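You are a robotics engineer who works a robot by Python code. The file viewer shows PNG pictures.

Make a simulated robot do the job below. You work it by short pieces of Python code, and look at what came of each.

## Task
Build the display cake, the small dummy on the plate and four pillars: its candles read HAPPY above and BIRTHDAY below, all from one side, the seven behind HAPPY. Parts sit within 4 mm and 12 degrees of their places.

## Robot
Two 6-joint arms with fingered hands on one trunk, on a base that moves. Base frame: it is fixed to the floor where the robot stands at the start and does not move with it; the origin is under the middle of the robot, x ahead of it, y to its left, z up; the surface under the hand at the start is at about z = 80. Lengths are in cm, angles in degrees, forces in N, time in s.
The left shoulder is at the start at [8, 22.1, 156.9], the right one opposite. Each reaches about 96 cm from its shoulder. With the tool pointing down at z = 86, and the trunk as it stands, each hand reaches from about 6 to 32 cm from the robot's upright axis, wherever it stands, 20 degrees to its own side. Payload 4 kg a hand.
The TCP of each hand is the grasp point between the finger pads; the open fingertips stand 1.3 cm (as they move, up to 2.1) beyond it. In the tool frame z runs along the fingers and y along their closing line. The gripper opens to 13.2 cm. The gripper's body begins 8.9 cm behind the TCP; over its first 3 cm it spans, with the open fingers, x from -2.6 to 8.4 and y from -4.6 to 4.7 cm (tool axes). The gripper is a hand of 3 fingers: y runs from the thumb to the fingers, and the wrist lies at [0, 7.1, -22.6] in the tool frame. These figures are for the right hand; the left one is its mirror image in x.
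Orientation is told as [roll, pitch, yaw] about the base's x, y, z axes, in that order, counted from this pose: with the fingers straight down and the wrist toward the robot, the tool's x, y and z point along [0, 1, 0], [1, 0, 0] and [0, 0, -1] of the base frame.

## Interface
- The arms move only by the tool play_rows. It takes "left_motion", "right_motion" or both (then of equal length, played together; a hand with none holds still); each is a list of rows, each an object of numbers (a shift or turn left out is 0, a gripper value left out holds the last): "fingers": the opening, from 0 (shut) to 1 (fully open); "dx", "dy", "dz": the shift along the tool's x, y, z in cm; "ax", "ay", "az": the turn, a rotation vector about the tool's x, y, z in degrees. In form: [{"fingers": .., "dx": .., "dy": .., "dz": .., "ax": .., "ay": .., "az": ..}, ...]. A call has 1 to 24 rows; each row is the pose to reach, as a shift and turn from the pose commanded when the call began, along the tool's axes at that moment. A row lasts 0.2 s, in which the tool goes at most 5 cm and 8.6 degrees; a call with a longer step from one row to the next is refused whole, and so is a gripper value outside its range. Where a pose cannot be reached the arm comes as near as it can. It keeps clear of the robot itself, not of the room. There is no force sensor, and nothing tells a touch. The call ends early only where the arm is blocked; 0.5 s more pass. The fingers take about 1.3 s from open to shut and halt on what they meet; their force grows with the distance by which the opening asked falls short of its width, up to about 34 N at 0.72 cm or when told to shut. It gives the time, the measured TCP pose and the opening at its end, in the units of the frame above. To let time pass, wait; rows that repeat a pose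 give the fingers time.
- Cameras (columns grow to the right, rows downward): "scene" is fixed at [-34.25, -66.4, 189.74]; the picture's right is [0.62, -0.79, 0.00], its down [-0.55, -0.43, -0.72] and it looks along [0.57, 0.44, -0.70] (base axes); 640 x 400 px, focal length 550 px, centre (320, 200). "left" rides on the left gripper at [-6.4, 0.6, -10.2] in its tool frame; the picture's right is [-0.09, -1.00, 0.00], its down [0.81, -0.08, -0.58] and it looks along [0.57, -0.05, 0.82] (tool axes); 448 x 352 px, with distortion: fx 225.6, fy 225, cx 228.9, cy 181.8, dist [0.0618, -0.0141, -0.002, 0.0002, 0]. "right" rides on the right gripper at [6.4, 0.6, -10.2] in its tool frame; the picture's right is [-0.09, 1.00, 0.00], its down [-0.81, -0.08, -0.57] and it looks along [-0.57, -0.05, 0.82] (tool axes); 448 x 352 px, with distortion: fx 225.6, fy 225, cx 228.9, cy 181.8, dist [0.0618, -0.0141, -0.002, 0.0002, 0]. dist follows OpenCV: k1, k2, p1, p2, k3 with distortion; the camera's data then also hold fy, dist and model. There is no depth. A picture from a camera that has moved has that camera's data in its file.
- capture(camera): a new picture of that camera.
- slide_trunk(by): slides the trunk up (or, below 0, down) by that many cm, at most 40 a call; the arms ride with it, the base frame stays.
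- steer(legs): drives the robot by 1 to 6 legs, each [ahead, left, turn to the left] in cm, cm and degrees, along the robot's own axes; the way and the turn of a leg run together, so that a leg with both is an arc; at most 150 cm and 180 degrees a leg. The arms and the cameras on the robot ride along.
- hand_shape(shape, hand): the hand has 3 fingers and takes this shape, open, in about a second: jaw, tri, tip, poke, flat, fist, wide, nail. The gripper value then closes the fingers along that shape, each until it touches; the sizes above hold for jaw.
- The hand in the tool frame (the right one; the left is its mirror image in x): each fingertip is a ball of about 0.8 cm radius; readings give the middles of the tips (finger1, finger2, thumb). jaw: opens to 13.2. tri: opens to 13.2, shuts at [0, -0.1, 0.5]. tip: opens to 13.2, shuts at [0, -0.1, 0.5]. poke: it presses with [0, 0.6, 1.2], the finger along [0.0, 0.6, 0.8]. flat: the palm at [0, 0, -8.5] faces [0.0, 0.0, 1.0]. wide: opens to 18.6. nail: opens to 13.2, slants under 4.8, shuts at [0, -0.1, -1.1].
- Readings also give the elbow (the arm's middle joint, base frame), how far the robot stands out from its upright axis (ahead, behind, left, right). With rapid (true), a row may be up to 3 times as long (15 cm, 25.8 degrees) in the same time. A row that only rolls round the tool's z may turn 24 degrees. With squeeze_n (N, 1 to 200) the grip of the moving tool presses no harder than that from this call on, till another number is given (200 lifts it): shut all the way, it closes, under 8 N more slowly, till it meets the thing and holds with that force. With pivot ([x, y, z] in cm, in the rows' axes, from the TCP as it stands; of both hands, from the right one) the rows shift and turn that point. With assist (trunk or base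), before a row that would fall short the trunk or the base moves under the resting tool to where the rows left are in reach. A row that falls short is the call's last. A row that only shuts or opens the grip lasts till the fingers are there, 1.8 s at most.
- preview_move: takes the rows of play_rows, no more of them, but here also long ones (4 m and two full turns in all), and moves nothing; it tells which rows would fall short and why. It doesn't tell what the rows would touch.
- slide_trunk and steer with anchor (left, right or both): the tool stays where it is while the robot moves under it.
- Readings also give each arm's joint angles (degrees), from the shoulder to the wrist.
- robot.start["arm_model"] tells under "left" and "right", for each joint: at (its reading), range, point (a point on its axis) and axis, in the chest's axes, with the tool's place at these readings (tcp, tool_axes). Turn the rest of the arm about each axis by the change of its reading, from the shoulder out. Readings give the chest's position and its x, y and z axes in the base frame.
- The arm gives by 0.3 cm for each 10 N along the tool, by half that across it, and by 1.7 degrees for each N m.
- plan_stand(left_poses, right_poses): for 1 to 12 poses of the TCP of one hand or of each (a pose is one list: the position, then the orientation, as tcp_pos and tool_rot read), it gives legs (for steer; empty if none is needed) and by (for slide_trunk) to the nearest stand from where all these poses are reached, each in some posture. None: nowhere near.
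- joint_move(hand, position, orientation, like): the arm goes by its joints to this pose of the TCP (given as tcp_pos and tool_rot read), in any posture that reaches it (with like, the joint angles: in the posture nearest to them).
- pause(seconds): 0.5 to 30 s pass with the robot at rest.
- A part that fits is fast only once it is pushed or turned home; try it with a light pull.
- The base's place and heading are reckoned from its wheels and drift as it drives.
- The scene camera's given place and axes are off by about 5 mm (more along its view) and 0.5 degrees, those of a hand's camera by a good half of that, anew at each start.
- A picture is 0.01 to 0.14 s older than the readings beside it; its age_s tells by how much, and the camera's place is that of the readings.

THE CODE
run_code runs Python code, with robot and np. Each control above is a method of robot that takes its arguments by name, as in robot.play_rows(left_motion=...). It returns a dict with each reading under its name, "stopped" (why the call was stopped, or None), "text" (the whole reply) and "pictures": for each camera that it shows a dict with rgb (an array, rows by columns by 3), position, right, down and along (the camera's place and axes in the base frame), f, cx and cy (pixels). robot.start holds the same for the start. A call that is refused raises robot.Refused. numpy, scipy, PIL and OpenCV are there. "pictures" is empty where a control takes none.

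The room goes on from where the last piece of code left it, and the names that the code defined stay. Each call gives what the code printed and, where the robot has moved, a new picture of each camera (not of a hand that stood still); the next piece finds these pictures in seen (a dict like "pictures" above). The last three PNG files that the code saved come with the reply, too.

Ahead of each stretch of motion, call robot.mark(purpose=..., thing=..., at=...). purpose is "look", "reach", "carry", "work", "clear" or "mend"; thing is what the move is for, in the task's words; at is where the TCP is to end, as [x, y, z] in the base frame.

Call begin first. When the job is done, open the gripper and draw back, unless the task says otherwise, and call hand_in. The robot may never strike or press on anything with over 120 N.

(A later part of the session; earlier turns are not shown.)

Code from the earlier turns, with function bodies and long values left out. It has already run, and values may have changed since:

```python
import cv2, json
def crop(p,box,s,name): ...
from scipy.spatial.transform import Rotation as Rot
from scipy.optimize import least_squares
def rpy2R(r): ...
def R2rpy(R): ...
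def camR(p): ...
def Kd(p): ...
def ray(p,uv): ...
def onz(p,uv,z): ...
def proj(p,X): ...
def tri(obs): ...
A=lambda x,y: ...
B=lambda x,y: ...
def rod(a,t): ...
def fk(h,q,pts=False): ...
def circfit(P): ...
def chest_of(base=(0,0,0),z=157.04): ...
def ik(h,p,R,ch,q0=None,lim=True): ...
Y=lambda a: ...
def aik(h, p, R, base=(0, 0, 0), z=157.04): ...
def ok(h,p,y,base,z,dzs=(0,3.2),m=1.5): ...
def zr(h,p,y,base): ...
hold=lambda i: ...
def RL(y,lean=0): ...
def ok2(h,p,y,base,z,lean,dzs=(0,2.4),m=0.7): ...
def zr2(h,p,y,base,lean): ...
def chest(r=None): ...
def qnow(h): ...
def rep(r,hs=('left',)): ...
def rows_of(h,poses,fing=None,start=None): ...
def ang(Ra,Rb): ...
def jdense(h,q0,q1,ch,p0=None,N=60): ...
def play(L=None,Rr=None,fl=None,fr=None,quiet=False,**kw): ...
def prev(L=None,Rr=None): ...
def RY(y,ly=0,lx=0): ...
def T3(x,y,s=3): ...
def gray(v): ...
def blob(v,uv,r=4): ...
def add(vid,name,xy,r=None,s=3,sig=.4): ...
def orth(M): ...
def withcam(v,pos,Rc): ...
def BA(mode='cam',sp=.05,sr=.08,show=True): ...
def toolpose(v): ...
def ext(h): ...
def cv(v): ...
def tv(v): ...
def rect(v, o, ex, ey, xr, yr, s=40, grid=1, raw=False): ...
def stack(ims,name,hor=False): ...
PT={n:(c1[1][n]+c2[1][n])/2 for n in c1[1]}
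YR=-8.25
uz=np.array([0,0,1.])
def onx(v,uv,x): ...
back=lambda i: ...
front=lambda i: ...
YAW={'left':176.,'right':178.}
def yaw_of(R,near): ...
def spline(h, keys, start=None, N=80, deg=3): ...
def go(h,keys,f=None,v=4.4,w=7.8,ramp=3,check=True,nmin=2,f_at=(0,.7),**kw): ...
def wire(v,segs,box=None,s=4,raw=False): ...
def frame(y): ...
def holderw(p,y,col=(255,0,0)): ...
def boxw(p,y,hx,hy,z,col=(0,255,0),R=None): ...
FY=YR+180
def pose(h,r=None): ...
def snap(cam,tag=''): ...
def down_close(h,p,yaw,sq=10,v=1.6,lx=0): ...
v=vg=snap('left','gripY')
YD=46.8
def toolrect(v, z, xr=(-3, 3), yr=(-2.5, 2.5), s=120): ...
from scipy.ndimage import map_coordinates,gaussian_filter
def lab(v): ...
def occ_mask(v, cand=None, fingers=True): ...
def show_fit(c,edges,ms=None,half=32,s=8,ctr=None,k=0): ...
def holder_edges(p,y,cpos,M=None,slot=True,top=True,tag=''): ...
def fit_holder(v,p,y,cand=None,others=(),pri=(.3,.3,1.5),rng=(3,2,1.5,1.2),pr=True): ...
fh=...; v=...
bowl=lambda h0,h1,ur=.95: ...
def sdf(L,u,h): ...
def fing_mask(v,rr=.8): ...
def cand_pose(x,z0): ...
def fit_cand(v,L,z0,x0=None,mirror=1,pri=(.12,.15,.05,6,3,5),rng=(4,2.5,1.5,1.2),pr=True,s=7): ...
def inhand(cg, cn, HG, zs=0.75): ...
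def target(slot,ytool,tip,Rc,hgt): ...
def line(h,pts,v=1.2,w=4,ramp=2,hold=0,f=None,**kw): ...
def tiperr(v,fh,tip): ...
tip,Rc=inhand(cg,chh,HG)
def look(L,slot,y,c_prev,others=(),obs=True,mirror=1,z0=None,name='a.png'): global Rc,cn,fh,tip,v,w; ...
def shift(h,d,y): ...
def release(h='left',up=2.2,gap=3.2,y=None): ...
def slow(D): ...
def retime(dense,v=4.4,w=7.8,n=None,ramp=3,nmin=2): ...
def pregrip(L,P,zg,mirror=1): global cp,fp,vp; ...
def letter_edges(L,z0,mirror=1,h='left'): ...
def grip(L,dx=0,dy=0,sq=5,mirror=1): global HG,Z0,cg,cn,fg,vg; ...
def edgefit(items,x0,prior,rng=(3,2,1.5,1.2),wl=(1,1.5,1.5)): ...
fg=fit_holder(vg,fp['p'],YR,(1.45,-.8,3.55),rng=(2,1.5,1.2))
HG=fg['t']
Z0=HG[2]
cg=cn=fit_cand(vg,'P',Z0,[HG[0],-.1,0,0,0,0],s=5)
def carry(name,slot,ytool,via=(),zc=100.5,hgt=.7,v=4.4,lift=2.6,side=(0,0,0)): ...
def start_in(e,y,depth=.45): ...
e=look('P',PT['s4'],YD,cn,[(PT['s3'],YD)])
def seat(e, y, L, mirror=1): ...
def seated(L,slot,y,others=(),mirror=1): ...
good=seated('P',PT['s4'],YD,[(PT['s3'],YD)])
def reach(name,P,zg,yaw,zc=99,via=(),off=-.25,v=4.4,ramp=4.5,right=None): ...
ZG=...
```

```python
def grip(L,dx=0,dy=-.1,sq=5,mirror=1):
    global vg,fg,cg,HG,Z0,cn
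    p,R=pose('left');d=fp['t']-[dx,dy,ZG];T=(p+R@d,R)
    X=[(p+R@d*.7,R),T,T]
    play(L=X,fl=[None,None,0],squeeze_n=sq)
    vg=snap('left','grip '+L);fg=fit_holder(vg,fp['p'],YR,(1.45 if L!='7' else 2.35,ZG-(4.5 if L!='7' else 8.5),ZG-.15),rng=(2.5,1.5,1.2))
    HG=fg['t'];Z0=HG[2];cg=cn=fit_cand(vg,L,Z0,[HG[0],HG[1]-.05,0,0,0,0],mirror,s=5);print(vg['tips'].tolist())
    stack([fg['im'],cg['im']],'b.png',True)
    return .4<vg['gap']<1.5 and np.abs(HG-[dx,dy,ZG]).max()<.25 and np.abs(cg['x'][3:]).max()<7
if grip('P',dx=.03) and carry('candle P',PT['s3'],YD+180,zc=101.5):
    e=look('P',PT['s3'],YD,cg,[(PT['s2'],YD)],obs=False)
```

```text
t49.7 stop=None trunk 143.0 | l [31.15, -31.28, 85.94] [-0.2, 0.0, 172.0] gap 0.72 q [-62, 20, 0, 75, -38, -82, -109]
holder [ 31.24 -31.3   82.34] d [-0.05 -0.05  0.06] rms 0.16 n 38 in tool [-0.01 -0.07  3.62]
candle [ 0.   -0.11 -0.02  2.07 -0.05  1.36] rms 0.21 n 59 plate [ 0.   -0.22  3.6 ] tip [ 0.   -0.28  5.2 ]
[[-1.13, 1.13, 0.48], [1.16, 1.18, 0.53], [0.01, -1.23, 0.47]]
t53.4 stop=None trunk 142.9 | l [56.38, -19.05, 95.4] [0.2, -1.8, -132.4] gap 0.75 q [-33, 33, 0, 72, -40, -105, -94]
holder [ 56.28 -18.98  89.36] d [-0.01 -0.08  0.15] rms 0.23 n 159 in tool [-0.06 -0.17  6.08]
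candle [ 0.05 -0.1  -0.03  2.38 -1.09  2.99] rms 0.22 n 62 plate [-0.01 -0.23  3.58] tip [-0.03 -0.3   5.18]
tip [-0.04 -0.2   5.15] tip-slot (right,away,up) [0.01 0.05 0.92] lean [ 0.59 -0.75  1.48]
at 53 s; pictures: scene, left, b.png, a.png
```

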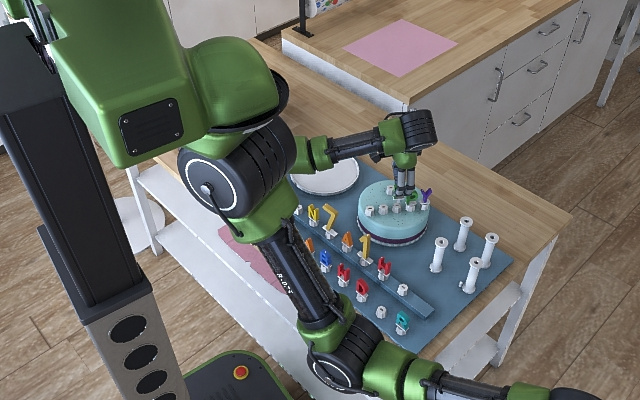

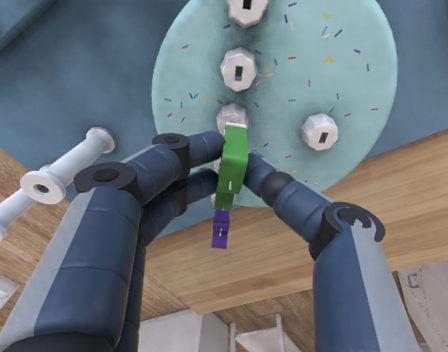

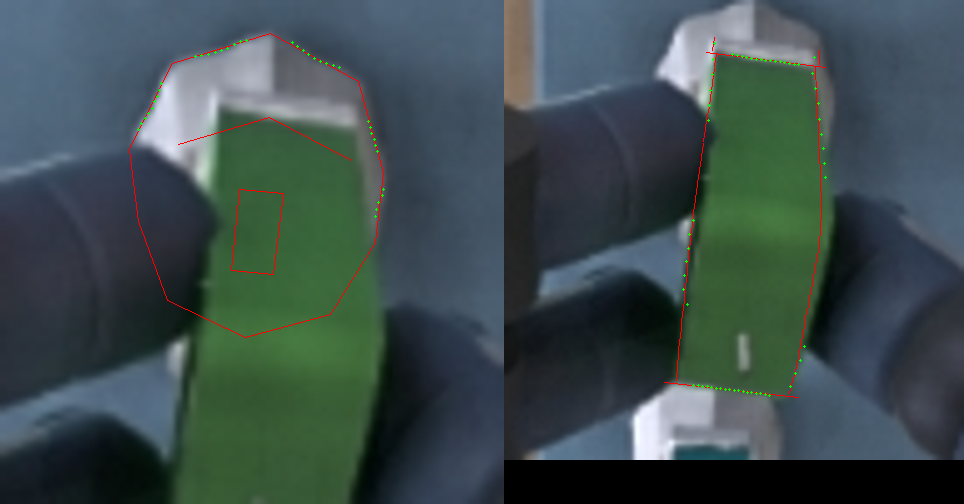

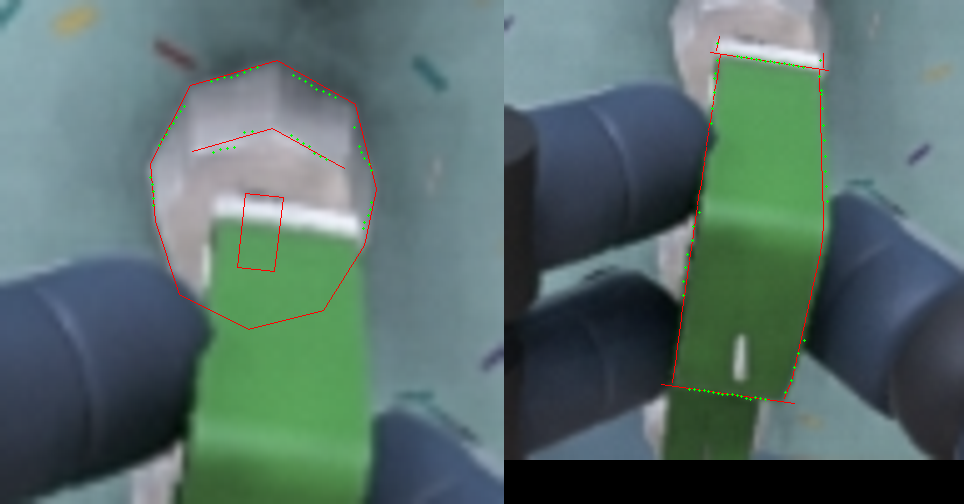

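```python
def inhand(cg,cn,HG,zs=.75):
    tipx=HG[0]+cn['tip'][0]-cg['tip'][0]
    tipy=.2*(HG[1]+cn['tip'][1]-cg['tip'][1])+.8*cn['tip'][1]
    tipz=HG[2]+1.55+np.clip(cn['tip'][2]-cg['tip'][2],-.3,.3)
    rv=np.array([cn['x'][3],cn['x'][4]-cg['x'][4],cn['x'][5]*zs])
    return np.array([tipx,tipy,tipz]),Rot.from_rotvec(np.radians(rv)).as_matrix()
def insert(L,slot,y,others=(),mirror=1,bias=(0,0)):
    global e,tip,Rc
    tip,Rc=inhand(cg,cn,HG);e=tiperr(v,fh,tip)+[bias[0],bias[1],0];print('e',e);c0=cn
    start_in(e,y)
    e=look(L,slot,y,cn,others,obs=False,mirror=mirror,name='b.png')
    d=cn['x']-c0['x'];dt=np.abs(v['tips']-v0tips).max() if False else 0
    if np.abs(d[:3]).max()>.1 or np.abs(d[3:5]).max()>2.5 or abs(e[0])>.17 or abs(e[1])>.15 or e[2]>-.25: print('NOT SURE',d);return False
    seat(e,y,L,mirror);return seated(L,slot,y,others,mirror)
if insert('P',PT['s3'],YD,[(PT['s2'],YD)]):
    robot.mark(purpose='clear',thing='candle P',at=list(PT['s3']+9*uz));release()
    P=back(5);ZG=2.0
    if reach('candle A',P,ZG,FY,zc=100,off=-.1): pregrip('A',P,ZG)
```

```text
e [0.01 0.11 0.92]
t55.2 stop=None trunk 142.9 | l [56.25, -18.91, 94.02] [0.2, -1.8, -132.4] gap 0.79 q [-33, 32, 0, 70, -39, -104, -92]
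holder [ 56.22 -18.88  89.36] d [-0.06  0.02 -0.06] rms 0.25 n 161 in tool [-0.08 -0.19  4.64]
candle [ 0.05 -0.1  -0.04  1.93 -2.23  3.82] rms 0.20 n 67 plate [-0.07 -0.21  3.57] tip [-0.13 -0.27  5.17]
tip [-0.13 -0.22  5.14] tip-slot (right,away,up) [-0.06  0.02 -0.5 ] lean [ 0.14 -1.93  1.98]
seat [-0.1   0.01 -1.03]
t56.3 stop=None trunk 142.9 | l [56.27, -18.84, 93.06] [0.2, -1.8, -132.4] gap 0.79 q [-33, 32, 0, 69, -39, -102, -92]
holder [ 56.3  -18.95  89.36] d [ 0.02 -0.05  0.2 ] rms 0.24 n 152 in tool [ 0.09 -0.16  3.65]
candle [ 0.05 -0.1  -0.05  1.77 -0.33  3.41] rms 0.21 n 61 plate [ 0.03 -0.2   3.57] tip [ 0.02 -0.25  5.17]
tip [ 0.02 -0.21  5.14] tip-slot (right,away,up) [-0.07  0.   -1.49] lean [-0.01 -0.05  1.87]
SEATED
t61.0 stop=None trunk 143.0 | l [41.09, -14.03, 85.9] [0.3, -0.3, 171.9] gap 3.09 q [-42, 0, 0, 101, -30, -75, -129]
holder [ 41.41 -13.91  83.94] d [ 0.02  0.04 -0.06] rms 0.17 n 25 in tool [-0.18 -0.25  1.86]
candle [-0.21 -0.25 -0.    0.8  -0.39  0.29] rms 0.15 n 67 plate [-0.22 -0.27  1.85] tip [-0.23 -0.29  3.45]
at 61 s; pictures: scene, left, b.png, a.png
```

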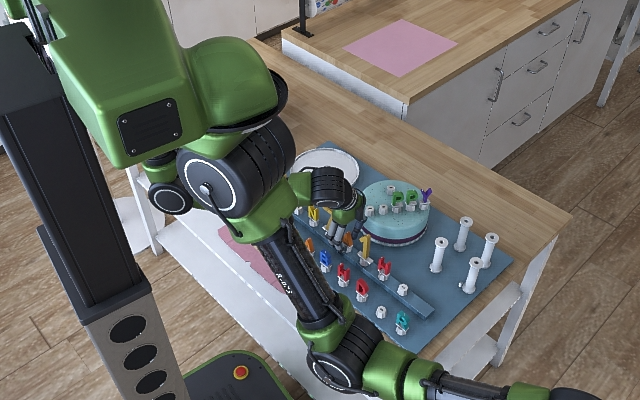

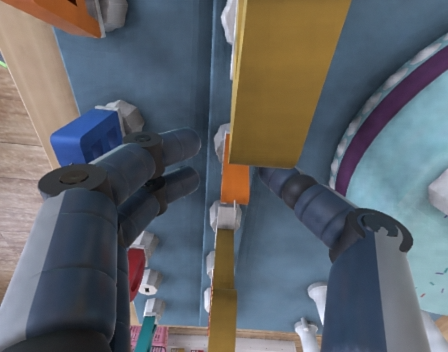

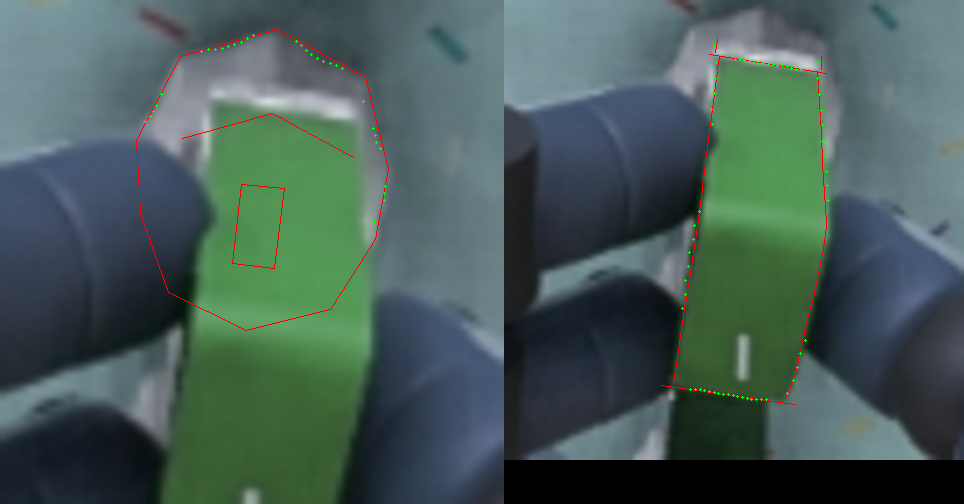

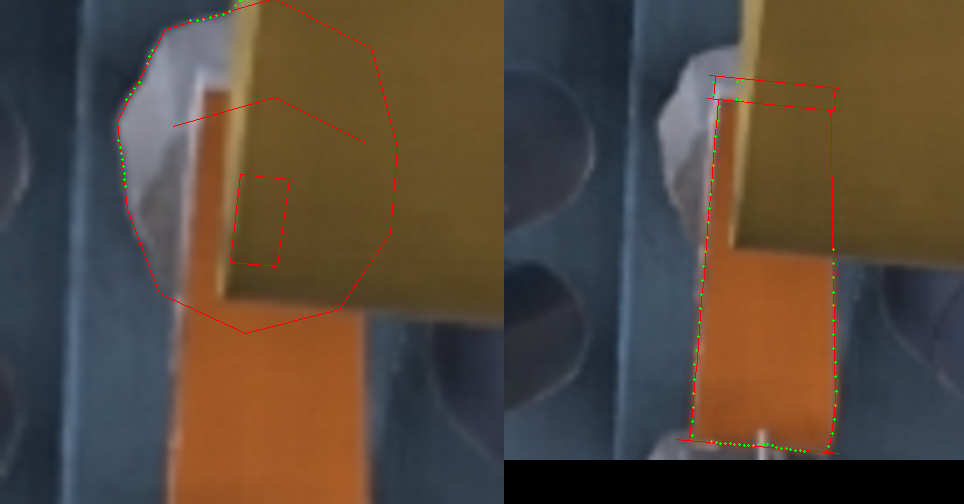

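```python
def ideal(HG):
    return dict(x=np.array([HG[0],HG[1],0,0,0,0.]),tip=np.array([HG[0],HG[1],HG[2]+1.6]),o=HG.copy())
ok_=grip('A',dx=0)
HG=np.array([0,-.1,HG[2]]) if np.abs(HG[:2]-[0,-.1]).max()>.15 else HG
cg=ideal(HG);print(ok_,HG)
if .4<vg['gap']<1.5 and carry('candle A',PT['s2'],YD+180,zc=101.5,hgt=.8):
    e=look('A',PT['s2'],YD,cg,[(PT['s1'],YD)],obs=False)
```

```text
t63.1 stop=None trunk 143.0 | l [41.38, -13.79, 86.04] [0.3, -0.3, 171.9] gap 0.83 q [-42, 1, 0, 101, -30, -75, -129]
holder [ 41.38 -13.8   83.94] d [-0.03  0.11  0.01] rms 0.22 n 3 in tool [-0.04 -0.02  2.04]
candle [-0.01 -0.02 -0.    1.26 -0.99  2.76] rms 0.16 n 39 plate [-0.04 -0.05  2.04] tip [-0.07 -0.09  3.64]
[[-1.19, 1.08, 0.59], [1.24, 1.28, 0.5], [0.02, -1.25, 0.42]]
True [-0.04 -0.02  2.04]
t66.8 stop=None trunk 142.9 | l [53.47, -16.47, 93.85] [-0.1, 0.5, -133.3] gap 0.82 q [-34, 26, 0, 79, -42, -106, -95]
holder [ 53.57 -16.37  89.37] d [-0.1   0.05 -0.55] rms 0.24 n 167 in tool [ 0.01 -0.13  4.39]
candle [-0.01 -0.04 -0.01  2.28 -1.25  2.99] rms 0.23 n 81 plate [-0.04 -0.11  2.03] tip [-0.07 -0.17  3.63]
tip [-0.07 -0.17  3.58] tip-slot (right,away,up) [-0.08  0.03  0.81] lean [ 2.75 -1.36  1.8 ]
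at 67 s; pictures: scene, left, b.png, a.png
```

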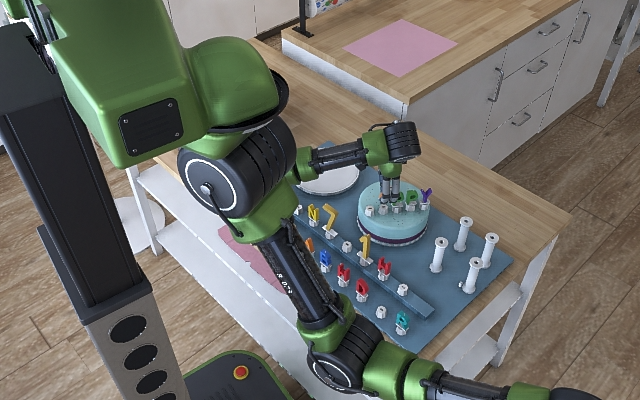

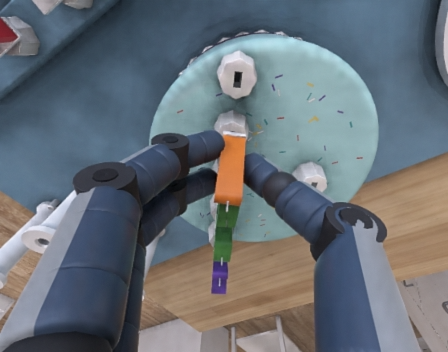

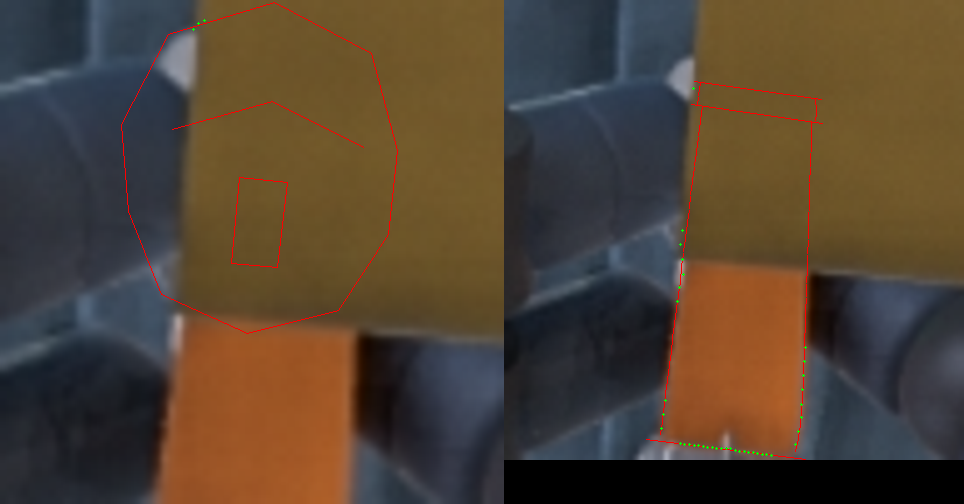

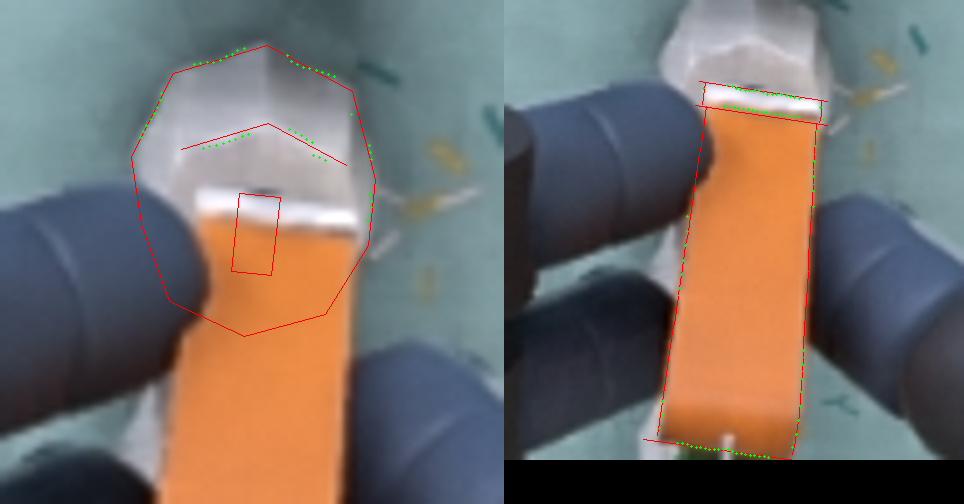

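```python
if insert('A',PT['s2'],YD,[(PT['s1'],YD)],bias=(.02,0)):
    robot.mark(purpose='clear',thing='candle A',at=list(PT['s2']+9*uz));release()
    P=back(7);ZG=2.9
    if reach('candle H',P,ZG,FY,zc=100,off=-.1): pregrip('H',P,ZG)
```

```text
e [-0.06  0.03  0.81]
t68.5 stop=None trunk 142.9 | l [53.71, -16.65, 92.58] [-0.1, 0.5, -133.4] gap 0.82 q [-34, 26, 0, 77, -42, -105, -94]
holder [ 53.72 -16.52  89.37] d [ 0.05 -0.09 -0.55] rms 0.26 n 177 in tool [-0.08 -0.05  3.21]
candle [-0.01 -0.05 -0.02  1.76 -1.84  2.08] rms 0.24 n 82 plate [-0.06 -0.1   2.02] tip [-0.11 -0.15  3.62]
tip [-0.11 -0.15  3.57] tip-slot (right,away,up) [-0.03  0.11 -0.36] lean [ 2.25 -1.95  1.13]
seat [-0.06  0.07 -1.17]
t69.9 stop=None trunk 142.9 | l [53.62, -16.46, 91.55] [-0.1, 0.4, -133.4] gap 0.82 q [-34, 26, 0, 76, -41, -103, -92]
holder [ 53.62 -16.43  89.37] d [-0.04 -0.   -0.62] rms 0.26 n 162 in tool [-0.01 -0.02  2.05]
candle [-0.05 -0.05 -0.02  0.31 -2.39  1.96] rms 0.23 n 81 plate [-0.11 -0.06  2.01] tip [-0.18 -0.07  3.61]
tip [-0.18 -0.07  3.56] tip-slot (right,away,up) [-0.17  0.06 -1.51] lean [ 0.73 -2.49  1.02]
SEATED
t74.7 stop=None trunk 142.9 | l [39.43, -26.3, 86.75] [0.4, -0.1, 171.7] gap 3.08 q [-52, 16, 0, 82, -34, -78, -119]
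holder [ 39.6  -26.19  83.94] d [-0.01  0.03  0.05] rms 0.15 n 53 in tool [-0.2  -0.1   2.78]
candle [-0.17 -0.11 -0.02  0.26 -2.99  0.41] rms 0.21 n 112 plate [-0.3  -0.12  2.75] tip [-0.38 -0.12  4.35]
at 75 s; pictures: scene, left, b.png, a.png
```

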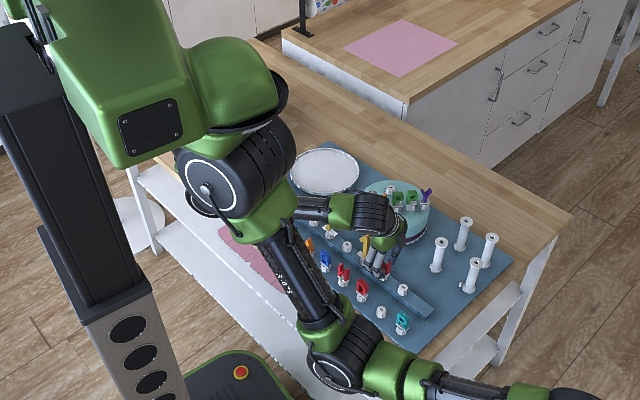

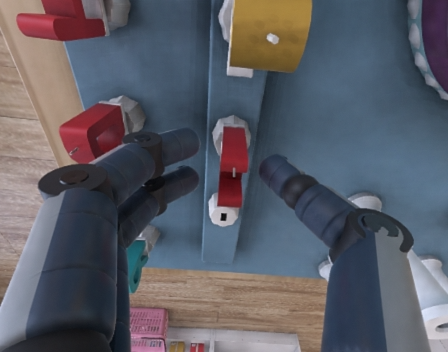

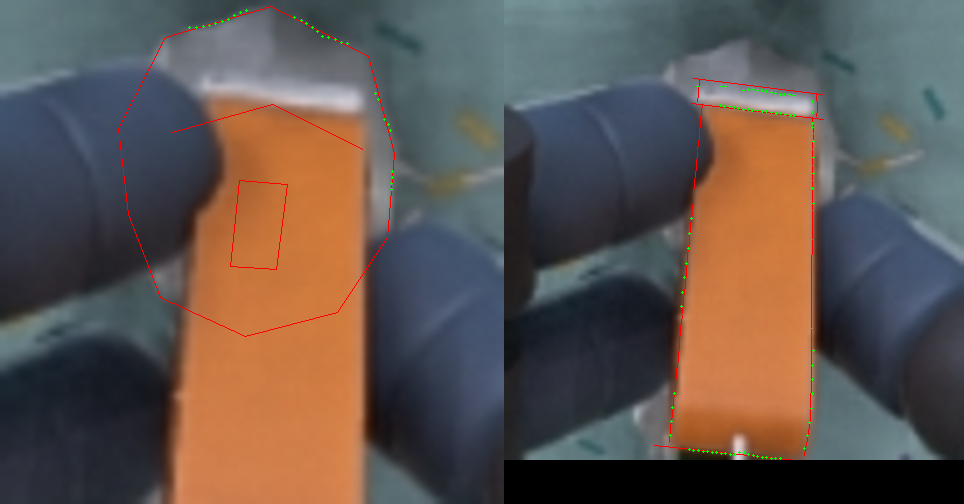

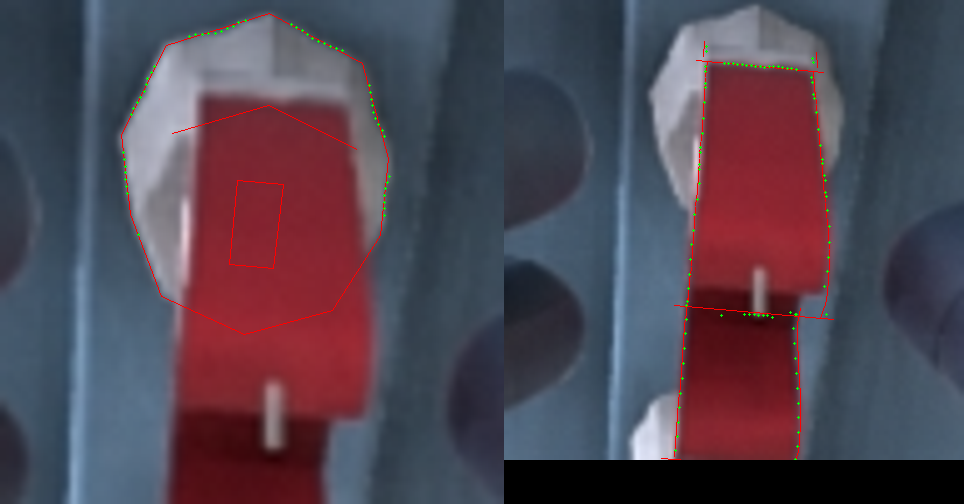

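```python
EC={}
_le2=letter_edges
def letter_edges(L,z0,mirror=1,h='left'):
    key=(L,mirror)
    if key in EC: return EC[key]
    return _le2(L,z0,mirror,h)
def tune(L,v,ht,mirror=1,R_=6):
    EC.pop((L,mirror),None);Eg=_le2(L,ht[2],mirror);t=tv(v);Lb=lab(v);out=[]
    for a,b,w,n in Eg:
        if n[0]=='c':
            us=np.arange(-.45,.451,.01);ys=np.r_[np.linspace(-.48,-.2,6),np.linspace(.2,.48,6)]
            Pp=np.array([[a[0]+u,y,a[2]] for u in us for y in ys])+ht;q=proj(t,Pp)
            pr=np.array([map_coordinates(Lb[...,k],[q[:,1],q[:,0]],order=1).reshape(len(us),-1).mean(1)*(1,1.5,1.5)[k] for k in range(3)])
            g=np.linalg.norm(pr[:,8:]-pr[:,:-8],axis=0);uu=us[4:-4];j=np.argmax(g*np.exp(-.5*(uu/.22)**2))
            ww=np.clip(g-.7*g[j],0,None)*(np.abs(uu-uu[j])<.08);du=(ww*uu).sum()/ww.sum();print(' edge u%.2f h%.2f du %.2f g %.1f'%(a[0],-a[2],du,g[j]),end=';')
            if g[j]<3: continue
            a=a+[du,0,0];b=b+[du,0,0]
        out.append((a,b,w,n))
    print();EC[(L,mirror)]=out
tune('H',vp,fp['t'])
if grip('H') and carry('candle H',PT['s1'],YD+180,zc=101.5,hgt=.9):
    e=look('H',PT['s1'],YD,cg,[],obs=False)
```

```text
edge u-1.30 h0.46 du -0.04 g 26.4; edge u-0.69 h4.28 du -0.09 g 15.3; edge u1.18 h4.32 du 0.10 g 31.3;
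t76.5 stop=None trunk 142.9 | l [39.69, -26.1, 86.94] [0.4, -0.1, 171.8] gap 0.88 q [-51, 16, 0, 83, -34, -78, -120]
holder [ 39.65 -26.18  83.94] d [0.06 0.01 0.26] rms 0.19 n 39 in tool [ 0.01 -0.04  2.92]
candle [ 0.05 -0.13 -0.05  0.57 -0.22 -0.09] rms 0.20 n 92 plate [ 0.04 -0.15  2.88] tip [ 0.04 -0.17  4.48]
[[-1.16, 1.13, 0.51], [1.15, 1.11, 0.52], [-0.05, -1.46, 0.36]]
PREVIEW left hand would fall short: row 12 (row 12: joint 5 at its end (1 is at the shoulder); short by 0.7 cm and 3.0 degrees; another posture of the arm reaches the last pose; with assist the robot looks for a place from which the rows are in reach)
left fingertips at the last pose, as now bent (base frame): [[49.2, -14.0, 94.3], [51.0, -15.7, 94.3], [51.8, -13.0, 94.4]]
at 77 s; pictures: scene, left, b.png
```

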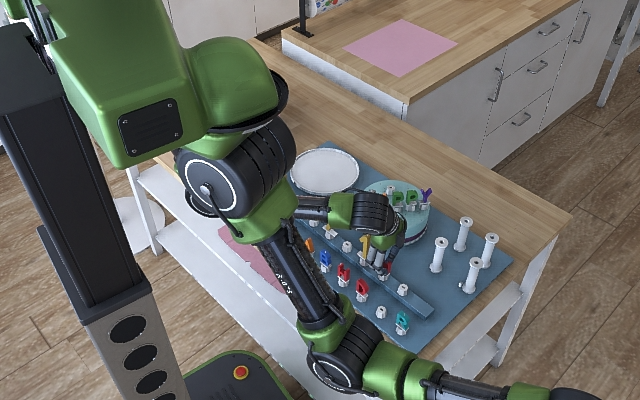

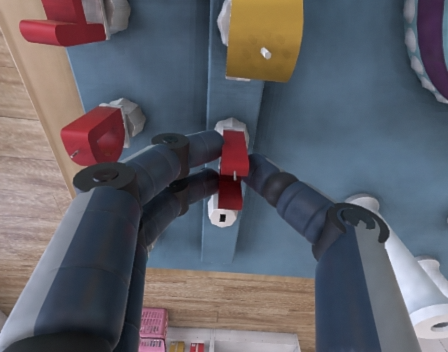

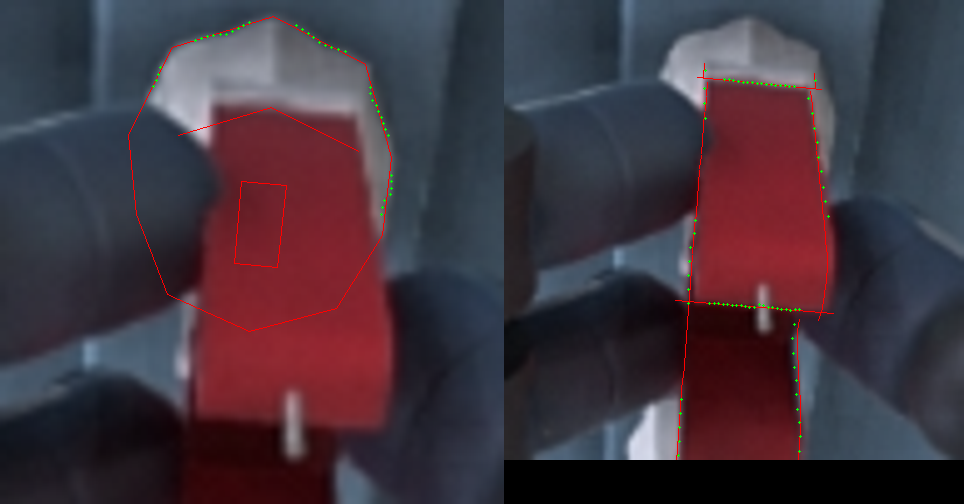

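```python
def carry(name,slot,ytool,via=(),zc=100.5,hgt=.8,v=4.4,lift=2.6,side=(0,0,0),drop=2.5,apex=None,dry=False):
    p0,_=pose('left');y0=yaw_of(pose('left')[1],YAW['left'])
    tp_,Rc_=inhand(cg,cg,HG);T,Rt=target(slot,ytool,tp_,Rc_,hgt)
    e=Rot.from_matrix(Y(ytool).T@Rt).as_euler('YXZ',degrees=True);kk=(ytool-e[2],e[0],e[1])
    keys=[(p0+lift*uz,y0),(p0+2*lift*uz,y0),(np.r_[p0[:2],zc],y0)]+list(via)+[(np.r_[T[:2]+np.array(side)[:2],max(zc+.5,T[2]+2*drop)],*(apex or kk)),(T+2*drop*uz,*kk),(T+drop*uz,*kk),(T,*kk)]
    X=retime(spline('left',keys,N=200),v=v,ramp=5)
    t=prev(L=X)['text']
    if dry: print(np.array([np.r_[p,yaw_of(R,y0)] for p,R in X]))
    if not t.startswith('every row'): print('PREVIEW',t);return None
    if dry: return None
    robot.mark(purpose='carry',thing=name,at=list(T-(hgt+1.5)*uz))
    r=play(L=X);YAW['left']=kk[0];return r
if carry('candle H',PT['s1'],YD+180,zc=98,hgt=.9,drop=1.6,via=[([46,-24,99],FY+20)]):
    e=look('H',PT['s1'],YD,cg,[],obs=False)
```

```text
t80.0 stop=None trunk 142.9 | l [50.86, -13.93, 94.74] [-0.1, -0.3, -133.2] gap 0.87 q [-34, 21, 0, 89, -42, -110, -98]
holder [ 51.01 -13.92  89.33] d [-0.01  0.05 -0.18] rms 0.21 n 55 in tool [ 0.13 -0.2   5.38]
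candle [ 0.04 -0.11 -0.07  0.76 -0.48  0.96] rms 0.21 n 91 plate [ 0.02 -0.14  2.85] tip [ 0.01 -0.16  4.45]
tip [-0.02 -0.13  4.44] tip-slot (right,away,up) [-0.15 -0.06  0.93] lean [ 0.46 -0.36  0.55]
at 80 s; pictures: scene, left, a.png
```

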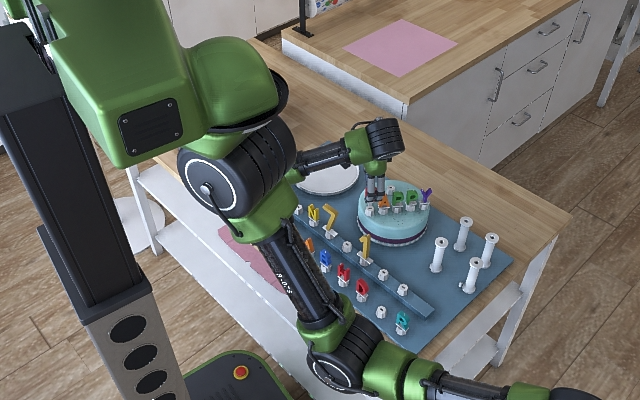

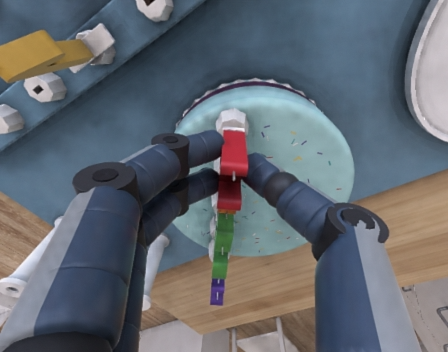

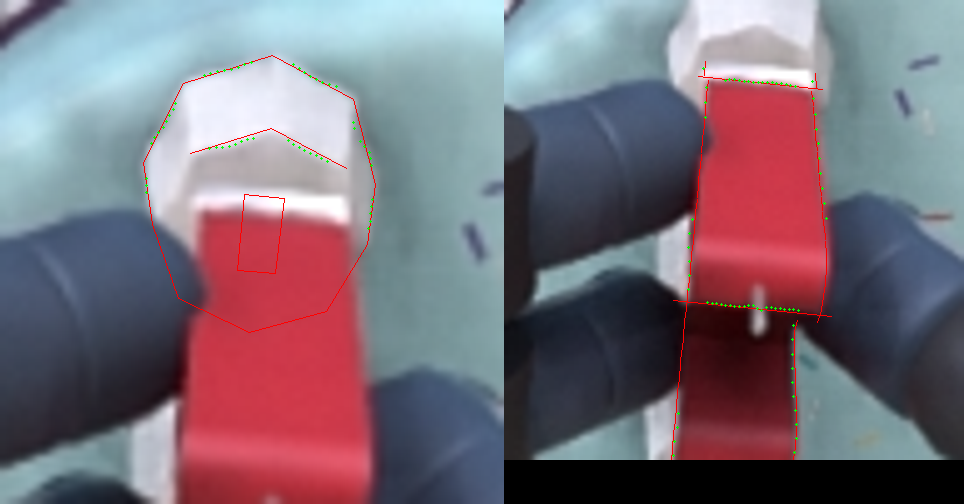

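```python
if insert('H',PT['s1'],YD,[]):
    robot.mark(purpose='clear',thing='candle H',at=list(PT['s1']+9*uz));release()
    P=back(4);ZG=8.3
    p0,_=pose('left');y0=yaw_of(pose('left')[1],YAW['left']);G=P+ZG*uz
    X=retime(spline('left',[(p0+2.5*uz,y0),(p0+5.5*uz,y0),(G+[2,-2,7],FY+10),(G+5*uz,FY),(G+2.5*uz,FY),(G,FY)],N=120),v=3.5,ramp=4)
    t=prev(L=X)['text'];print(t[:200]);print(np.array([np.r_[p,yaw_of(R,200)] for p,R in X]))
    if t.startswith('every'):
        robot.mark(purpose='reach',thing='candle seven',at=list(G));play(L=X);YAW['left']=FY;pregrip('7',P,ZG)
```

```text
e [-0.15 -0.06  0.93]
t81.9 stop=None trunk 142.9 | l [50.96, -14.08, 93.38] [-0.1, -0.3, -133.2] gap 0.87 q [-34, 21, 0, 87, -42, -108, -96]
holder [ 50.99 -13.99  89.33] d [-0.03 -0.02 -0.09] rms 0.21 n 42 in tool [ 0.01 -0.1   4.04]
candle [ 0.03 -0.1  -0.09  0.55 -0.68  0.9 ] rms 0.19 n 92 plate [-0.   -0.13  2.83] tip [-0.02 -0.14  4.43]
tip [-0.05 -0.12  4.43] tip-slot (right,away,up) [-0.05  0.02 -0.39] lean [ 0.27 -0.59  0.66]
seat [-0.03  0.01 -1.14]
t83.1 stop=None trunk 142.9 | l [50.92, -13.98, 92.34] [0.0, -0.3, -133.2] gap 0.88 q [-34, 20, 0, 86, -42, -107, -95]
holder [ 51.03 -13.95  89.33] d [0.01 0.03 0.02] rms 0.19 n 34 in tool [ 0.05 -0.17  2.94]
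candle [ 0.03 -0.1  -0.1   0.58 -0.33  1.29] rms 0.20 n 90 plate [ 0.02 -0.13  2.82] tip [ 0.01 -0.14  4.42]
tip [-0.02 -0.12  4.42] tip-slot (right,away,up) [-0.07 -0.06 -1.48] lean [ 0.36 -0.11  0.99]
SEATED
every row is in reach
left fingertips at the last pose, as now bent (base frame): [[40.1, -6.4, 91.6], [39.9, -8.8, 91.7], [44.8, -8.3, 91.8]]
[[ 50.91 -13.97  92.72 226.7 ]
 [ 50.9  -13.96  93.9  226.61]
 [ 50.67 -13.82  95.85 225.07]
 [ 49.77 -13.26  97.34 218.97]
 [ 48.73 -12.6   97.98 211.93]
 [ 47.68 -11.94  98.36 204.88]
 [ 46.62 -11.25  98.58 197.83]
 [ 45.54 -10.53  98.68 190.78]
 [ 44.43  -9.73  98.58 183.74]
 [ 43.23  -8.75  97.97 176.69]
 [ 42.36  -7.91  95.79 172.21]
 [ 42.28  -7.82  93.82 171.77]
 [ 42.27  -7.82  92.63 171.75]
 [ 42.27  -7.82  92.24 171.75]]
t87.5 stop=None trunk 143.0 | l [42.27, -7.88, 92.22] [-0.1, 0.0, 171.8] gap 3.09 q [-35, -4, 0, 117, -26, -82, -140]
holder [42.23 -7.77 83.94] d [-0.05  0.05 -0.01] rms 0.10 n 12 in tool [-0.07 -0.06  8.22]
candle [-0.02 -0.06 -0.02  0.2  -0.4  -0.08] rms 0.16 n 139 plate [-0.08 -0.08  8.19] tip [-0.09 -0.09  9.79]
at 88 s; pictures: scene, left, b.png, a.png
```

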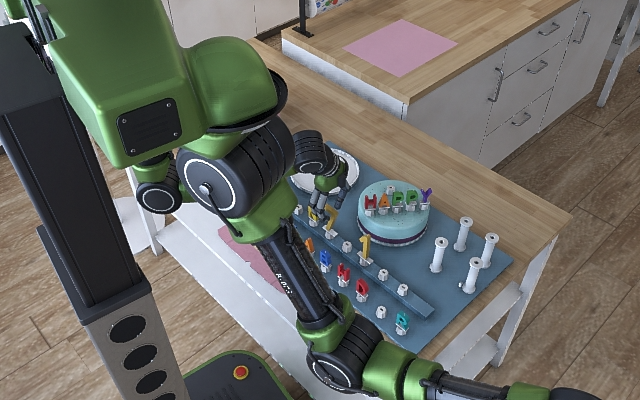

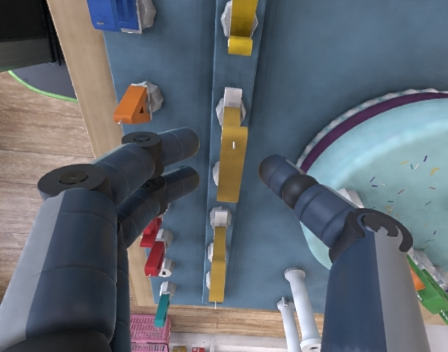

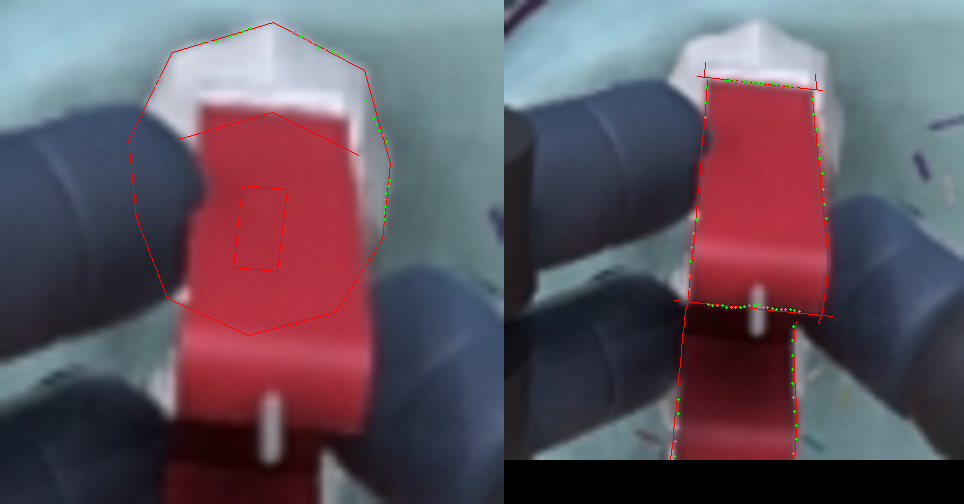

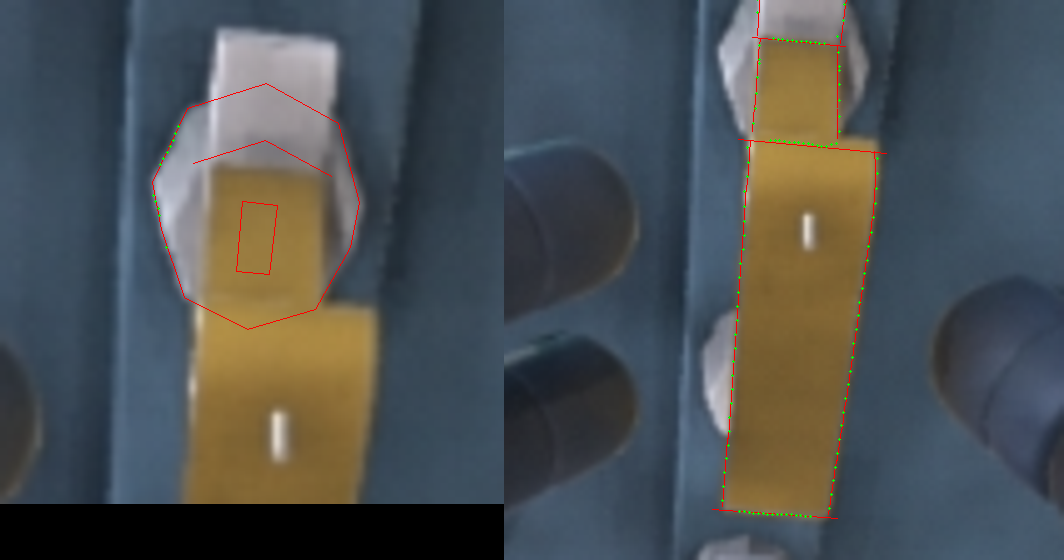

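```python
_om=occ_mask
def occ_mask(v,cand=None,fingers=True):
    if cand and cand[0]>2:
        m=_om(v,None,fingers);t=tv(v);z=cand[2]+.15;ox,oy=OFF7
        for B_ in([(x+ox,y+oy,zz) for x in(-2.3,2.3) for y in(-.75,.75) for zz in(z,z-.4)],[(x,y,zz) for x in(-2.3,2.3) for y in(-.8,.7) for zz in(z-7.2,z-8.5)]):
            cv2.fillConvexPoly(m,cv2.convexHull(proj(t,B_).round().astype(np.int32)),1)
        return m
    return _om(v,cand,fingers)
OFF7=(0,-.08)
fp=fit_holder(vp,P,YR,(2.35,0,8.07));tune('7',vp,fp['t'])
if grip('7') and carry('candle seven',PT['s7'],YD+180,zc=101,hgt=3.4,drop=.6,via=[([52,-4,103],FY+22)],side=(-1.5,2,0)):
    e=look('7',PT['s7'],YD,cg,[],obs=False)
```

```text
holder [42.24 -7.75 83.94] d [-0.04  0.07  0.09] rms 0.16 n 28 in tool [-0.09 -0.07  8.22]
 edge u-2.25 h0.02 du 0.03 g 24.4; edge u-0.94 h0.52 du 0.01 g 16.9; edge u-2.18 h7.70 du -0.02 g 17.0; edge u2.04 h8.24 du 0.08 g 22.0;
t89.4 stop=None trunk 143.0 | l [42.19, -7.87, 92.14] [-0.1, 0.0, 171.8] gap 0.83 q [-35, -4, 0, 117, -26, -82, -140]
holder [42.27 -7.82 83.94] d [ 0.03 -0.07  0.13] rms 0.13 n 28 in tool [-0.03 -0.04  8.13]
candle [-0.06 -0.06  0.01  0.02  0.27  2.25] rms 0.18 n 114 plate [-0.03 -0.06  8.14] tip [-0.02 -0.06  9.74]
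[[-1.25, 1.08, 0.61], [1.19, 1.23, 0.47], [0.02, -1.35, 0.46]]
t92.9 stop=None trunk 143.0 | l [61.14, -14.08, 102.68] [0.0, -0.3, -131.5] gap 0.81 q [-26, 35, 0, 79, -43, -109, -106]
holder [ 60.98 -14.07  89.34] d [ 0.02 -0.11 -0.1 ] rms 0.13 n 26 in tool [-0.04  0.01 13.27]
candle [-0.06 -0.05  0.02  0.48  0.59  1.98] rms 0.19 n 119 plate [ 0.02 -0.11  8.15] tip [ 0.04 -0.13  9.75]
tip [ 0.02 -0.12  9.69] tip-slot (right,away,up) [0.06 0.15 3.58] lean [ 0.2   0.34 -0.39]
at 93 s; pictures: scene, left, b.png, a.png
```

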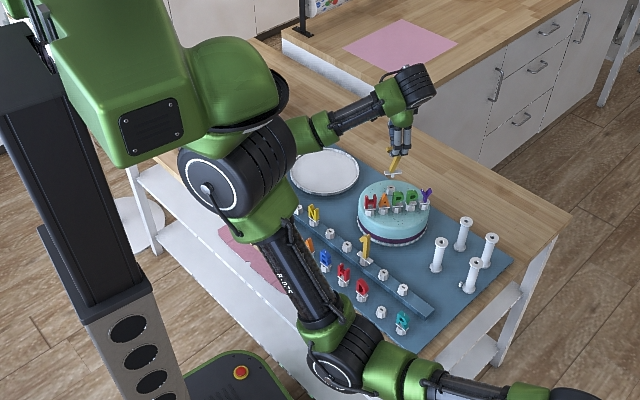

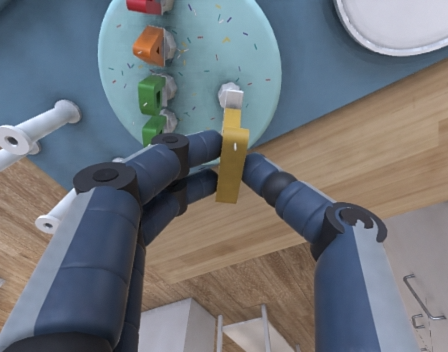

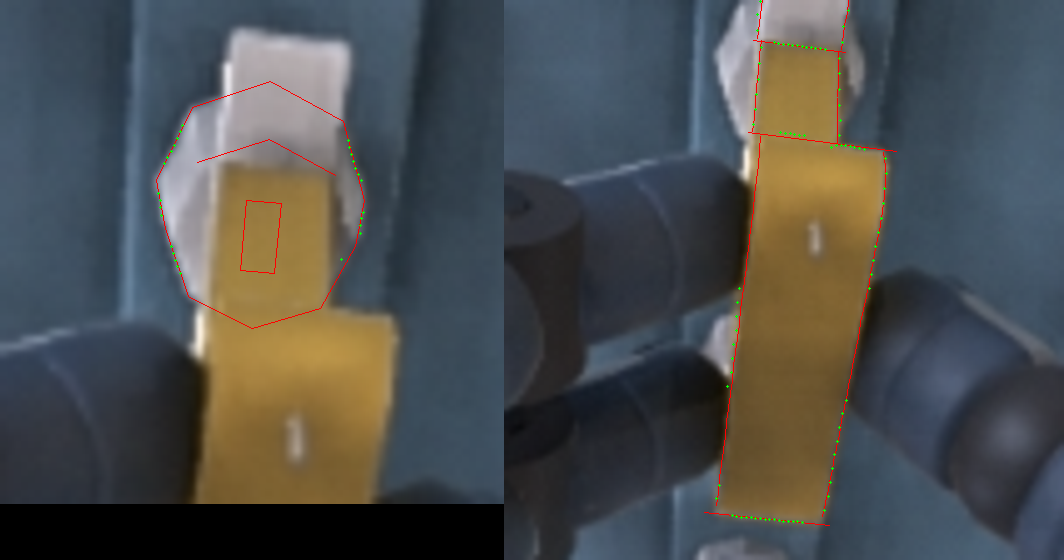

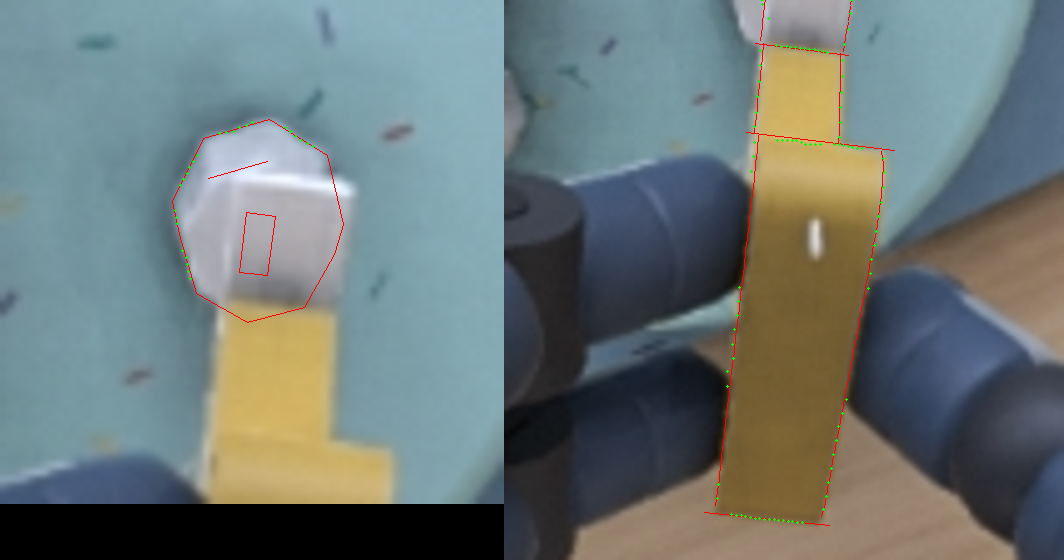

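```python
line('left',[shift('left',[-e[0],-e[1],-(e[2]-.6)],YD)],v=1.3,ramp=1.5)
OFF7=(0,-.12)
e=look('7',PT['s7'],YD,cn,[],obs=False)
if abs(e[0])<.2 and abs(e[1])<.2: good=insert('7',PT['s7'],YD,[])
```

```text
t94.0 stop=None trunk 143.0 | l [60.8, -13.95, 99.63] [0.2, -0.3, -131.5] gap 0.81 q [-27, 34, 0, 77, -42, -106, -102]
holder [ 60.89 -13.98  89.34] d [-0.07 -0.02 -0.04] rms 0.17 n 25 in tool [ 0.04 -0.15 10.2 ]
candle [-0.07 -0.05  0.03  0.63  0.7   2.05] rms 0.18 n 121 plate [ 0.03 -0.13  8.15] tip [ 0.05 -0.15  9.75]
tip [ 0.03 -0.15  9.69] tip-slot (right,away,up) [-0.    0.    0.51] lean [ 0.32  0.68 -0.23]
e [-0.    0.    0.51]
t95.4 stop=None trunk 143.0 | l [60.79, -13.98, 98.83] [0.2, -0.3, -131.5] gap 0.81 q [-27, 33, 0, 76, -41, -105, -102]
holder [ 60.96 -13.94  89.34] d [-0.    0.02  0.11] rms 0.19 n 33 in tool [ 0.04 -0.19  9.34]
candle [-0.07 -0.05  0.03  0.73  0.7   2.02] rms 0.16 n 119 plate [ 0.03 -0.15  8.16] tip [ 0.05 -0.17  9.76]
tip [ 0.04 -0.16  9.7 ] tip-slot (right,away,up) [ 0.   -0.03 -0.35] lean [ 0.45  0.61 -0.09]
seat [ 0.04  0.03 -1.18]
t96.5 stop=None trunk 143.0 | l [60.96, -13.95, 97.56] [0.2, -0.3, -131.5] gap 0.81 q [-27, 33, 0, 75, -41, -104, -100]
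holder [ 60.97 -13.95  89.34] d [0.01 0.01 0.17] rms 0.21 n 27 in tool [-0.02 -0.12  8.19]
candle [-0.06 -0.05  0.03  0.56  0.19  2.11] rms 0.18 n 118 plate [-0.04 -0.13  8.16] tip [-0.03 -0.14  9.76]
tip [-0.04 -0.14  9.7 ] tip-slot (right,away,up) [-0.02  0.01 -1.5 ] lean [0.26 0.12 0.01]
SEATED
at 96 s; pictures: scene, left, a.png, b.png
```

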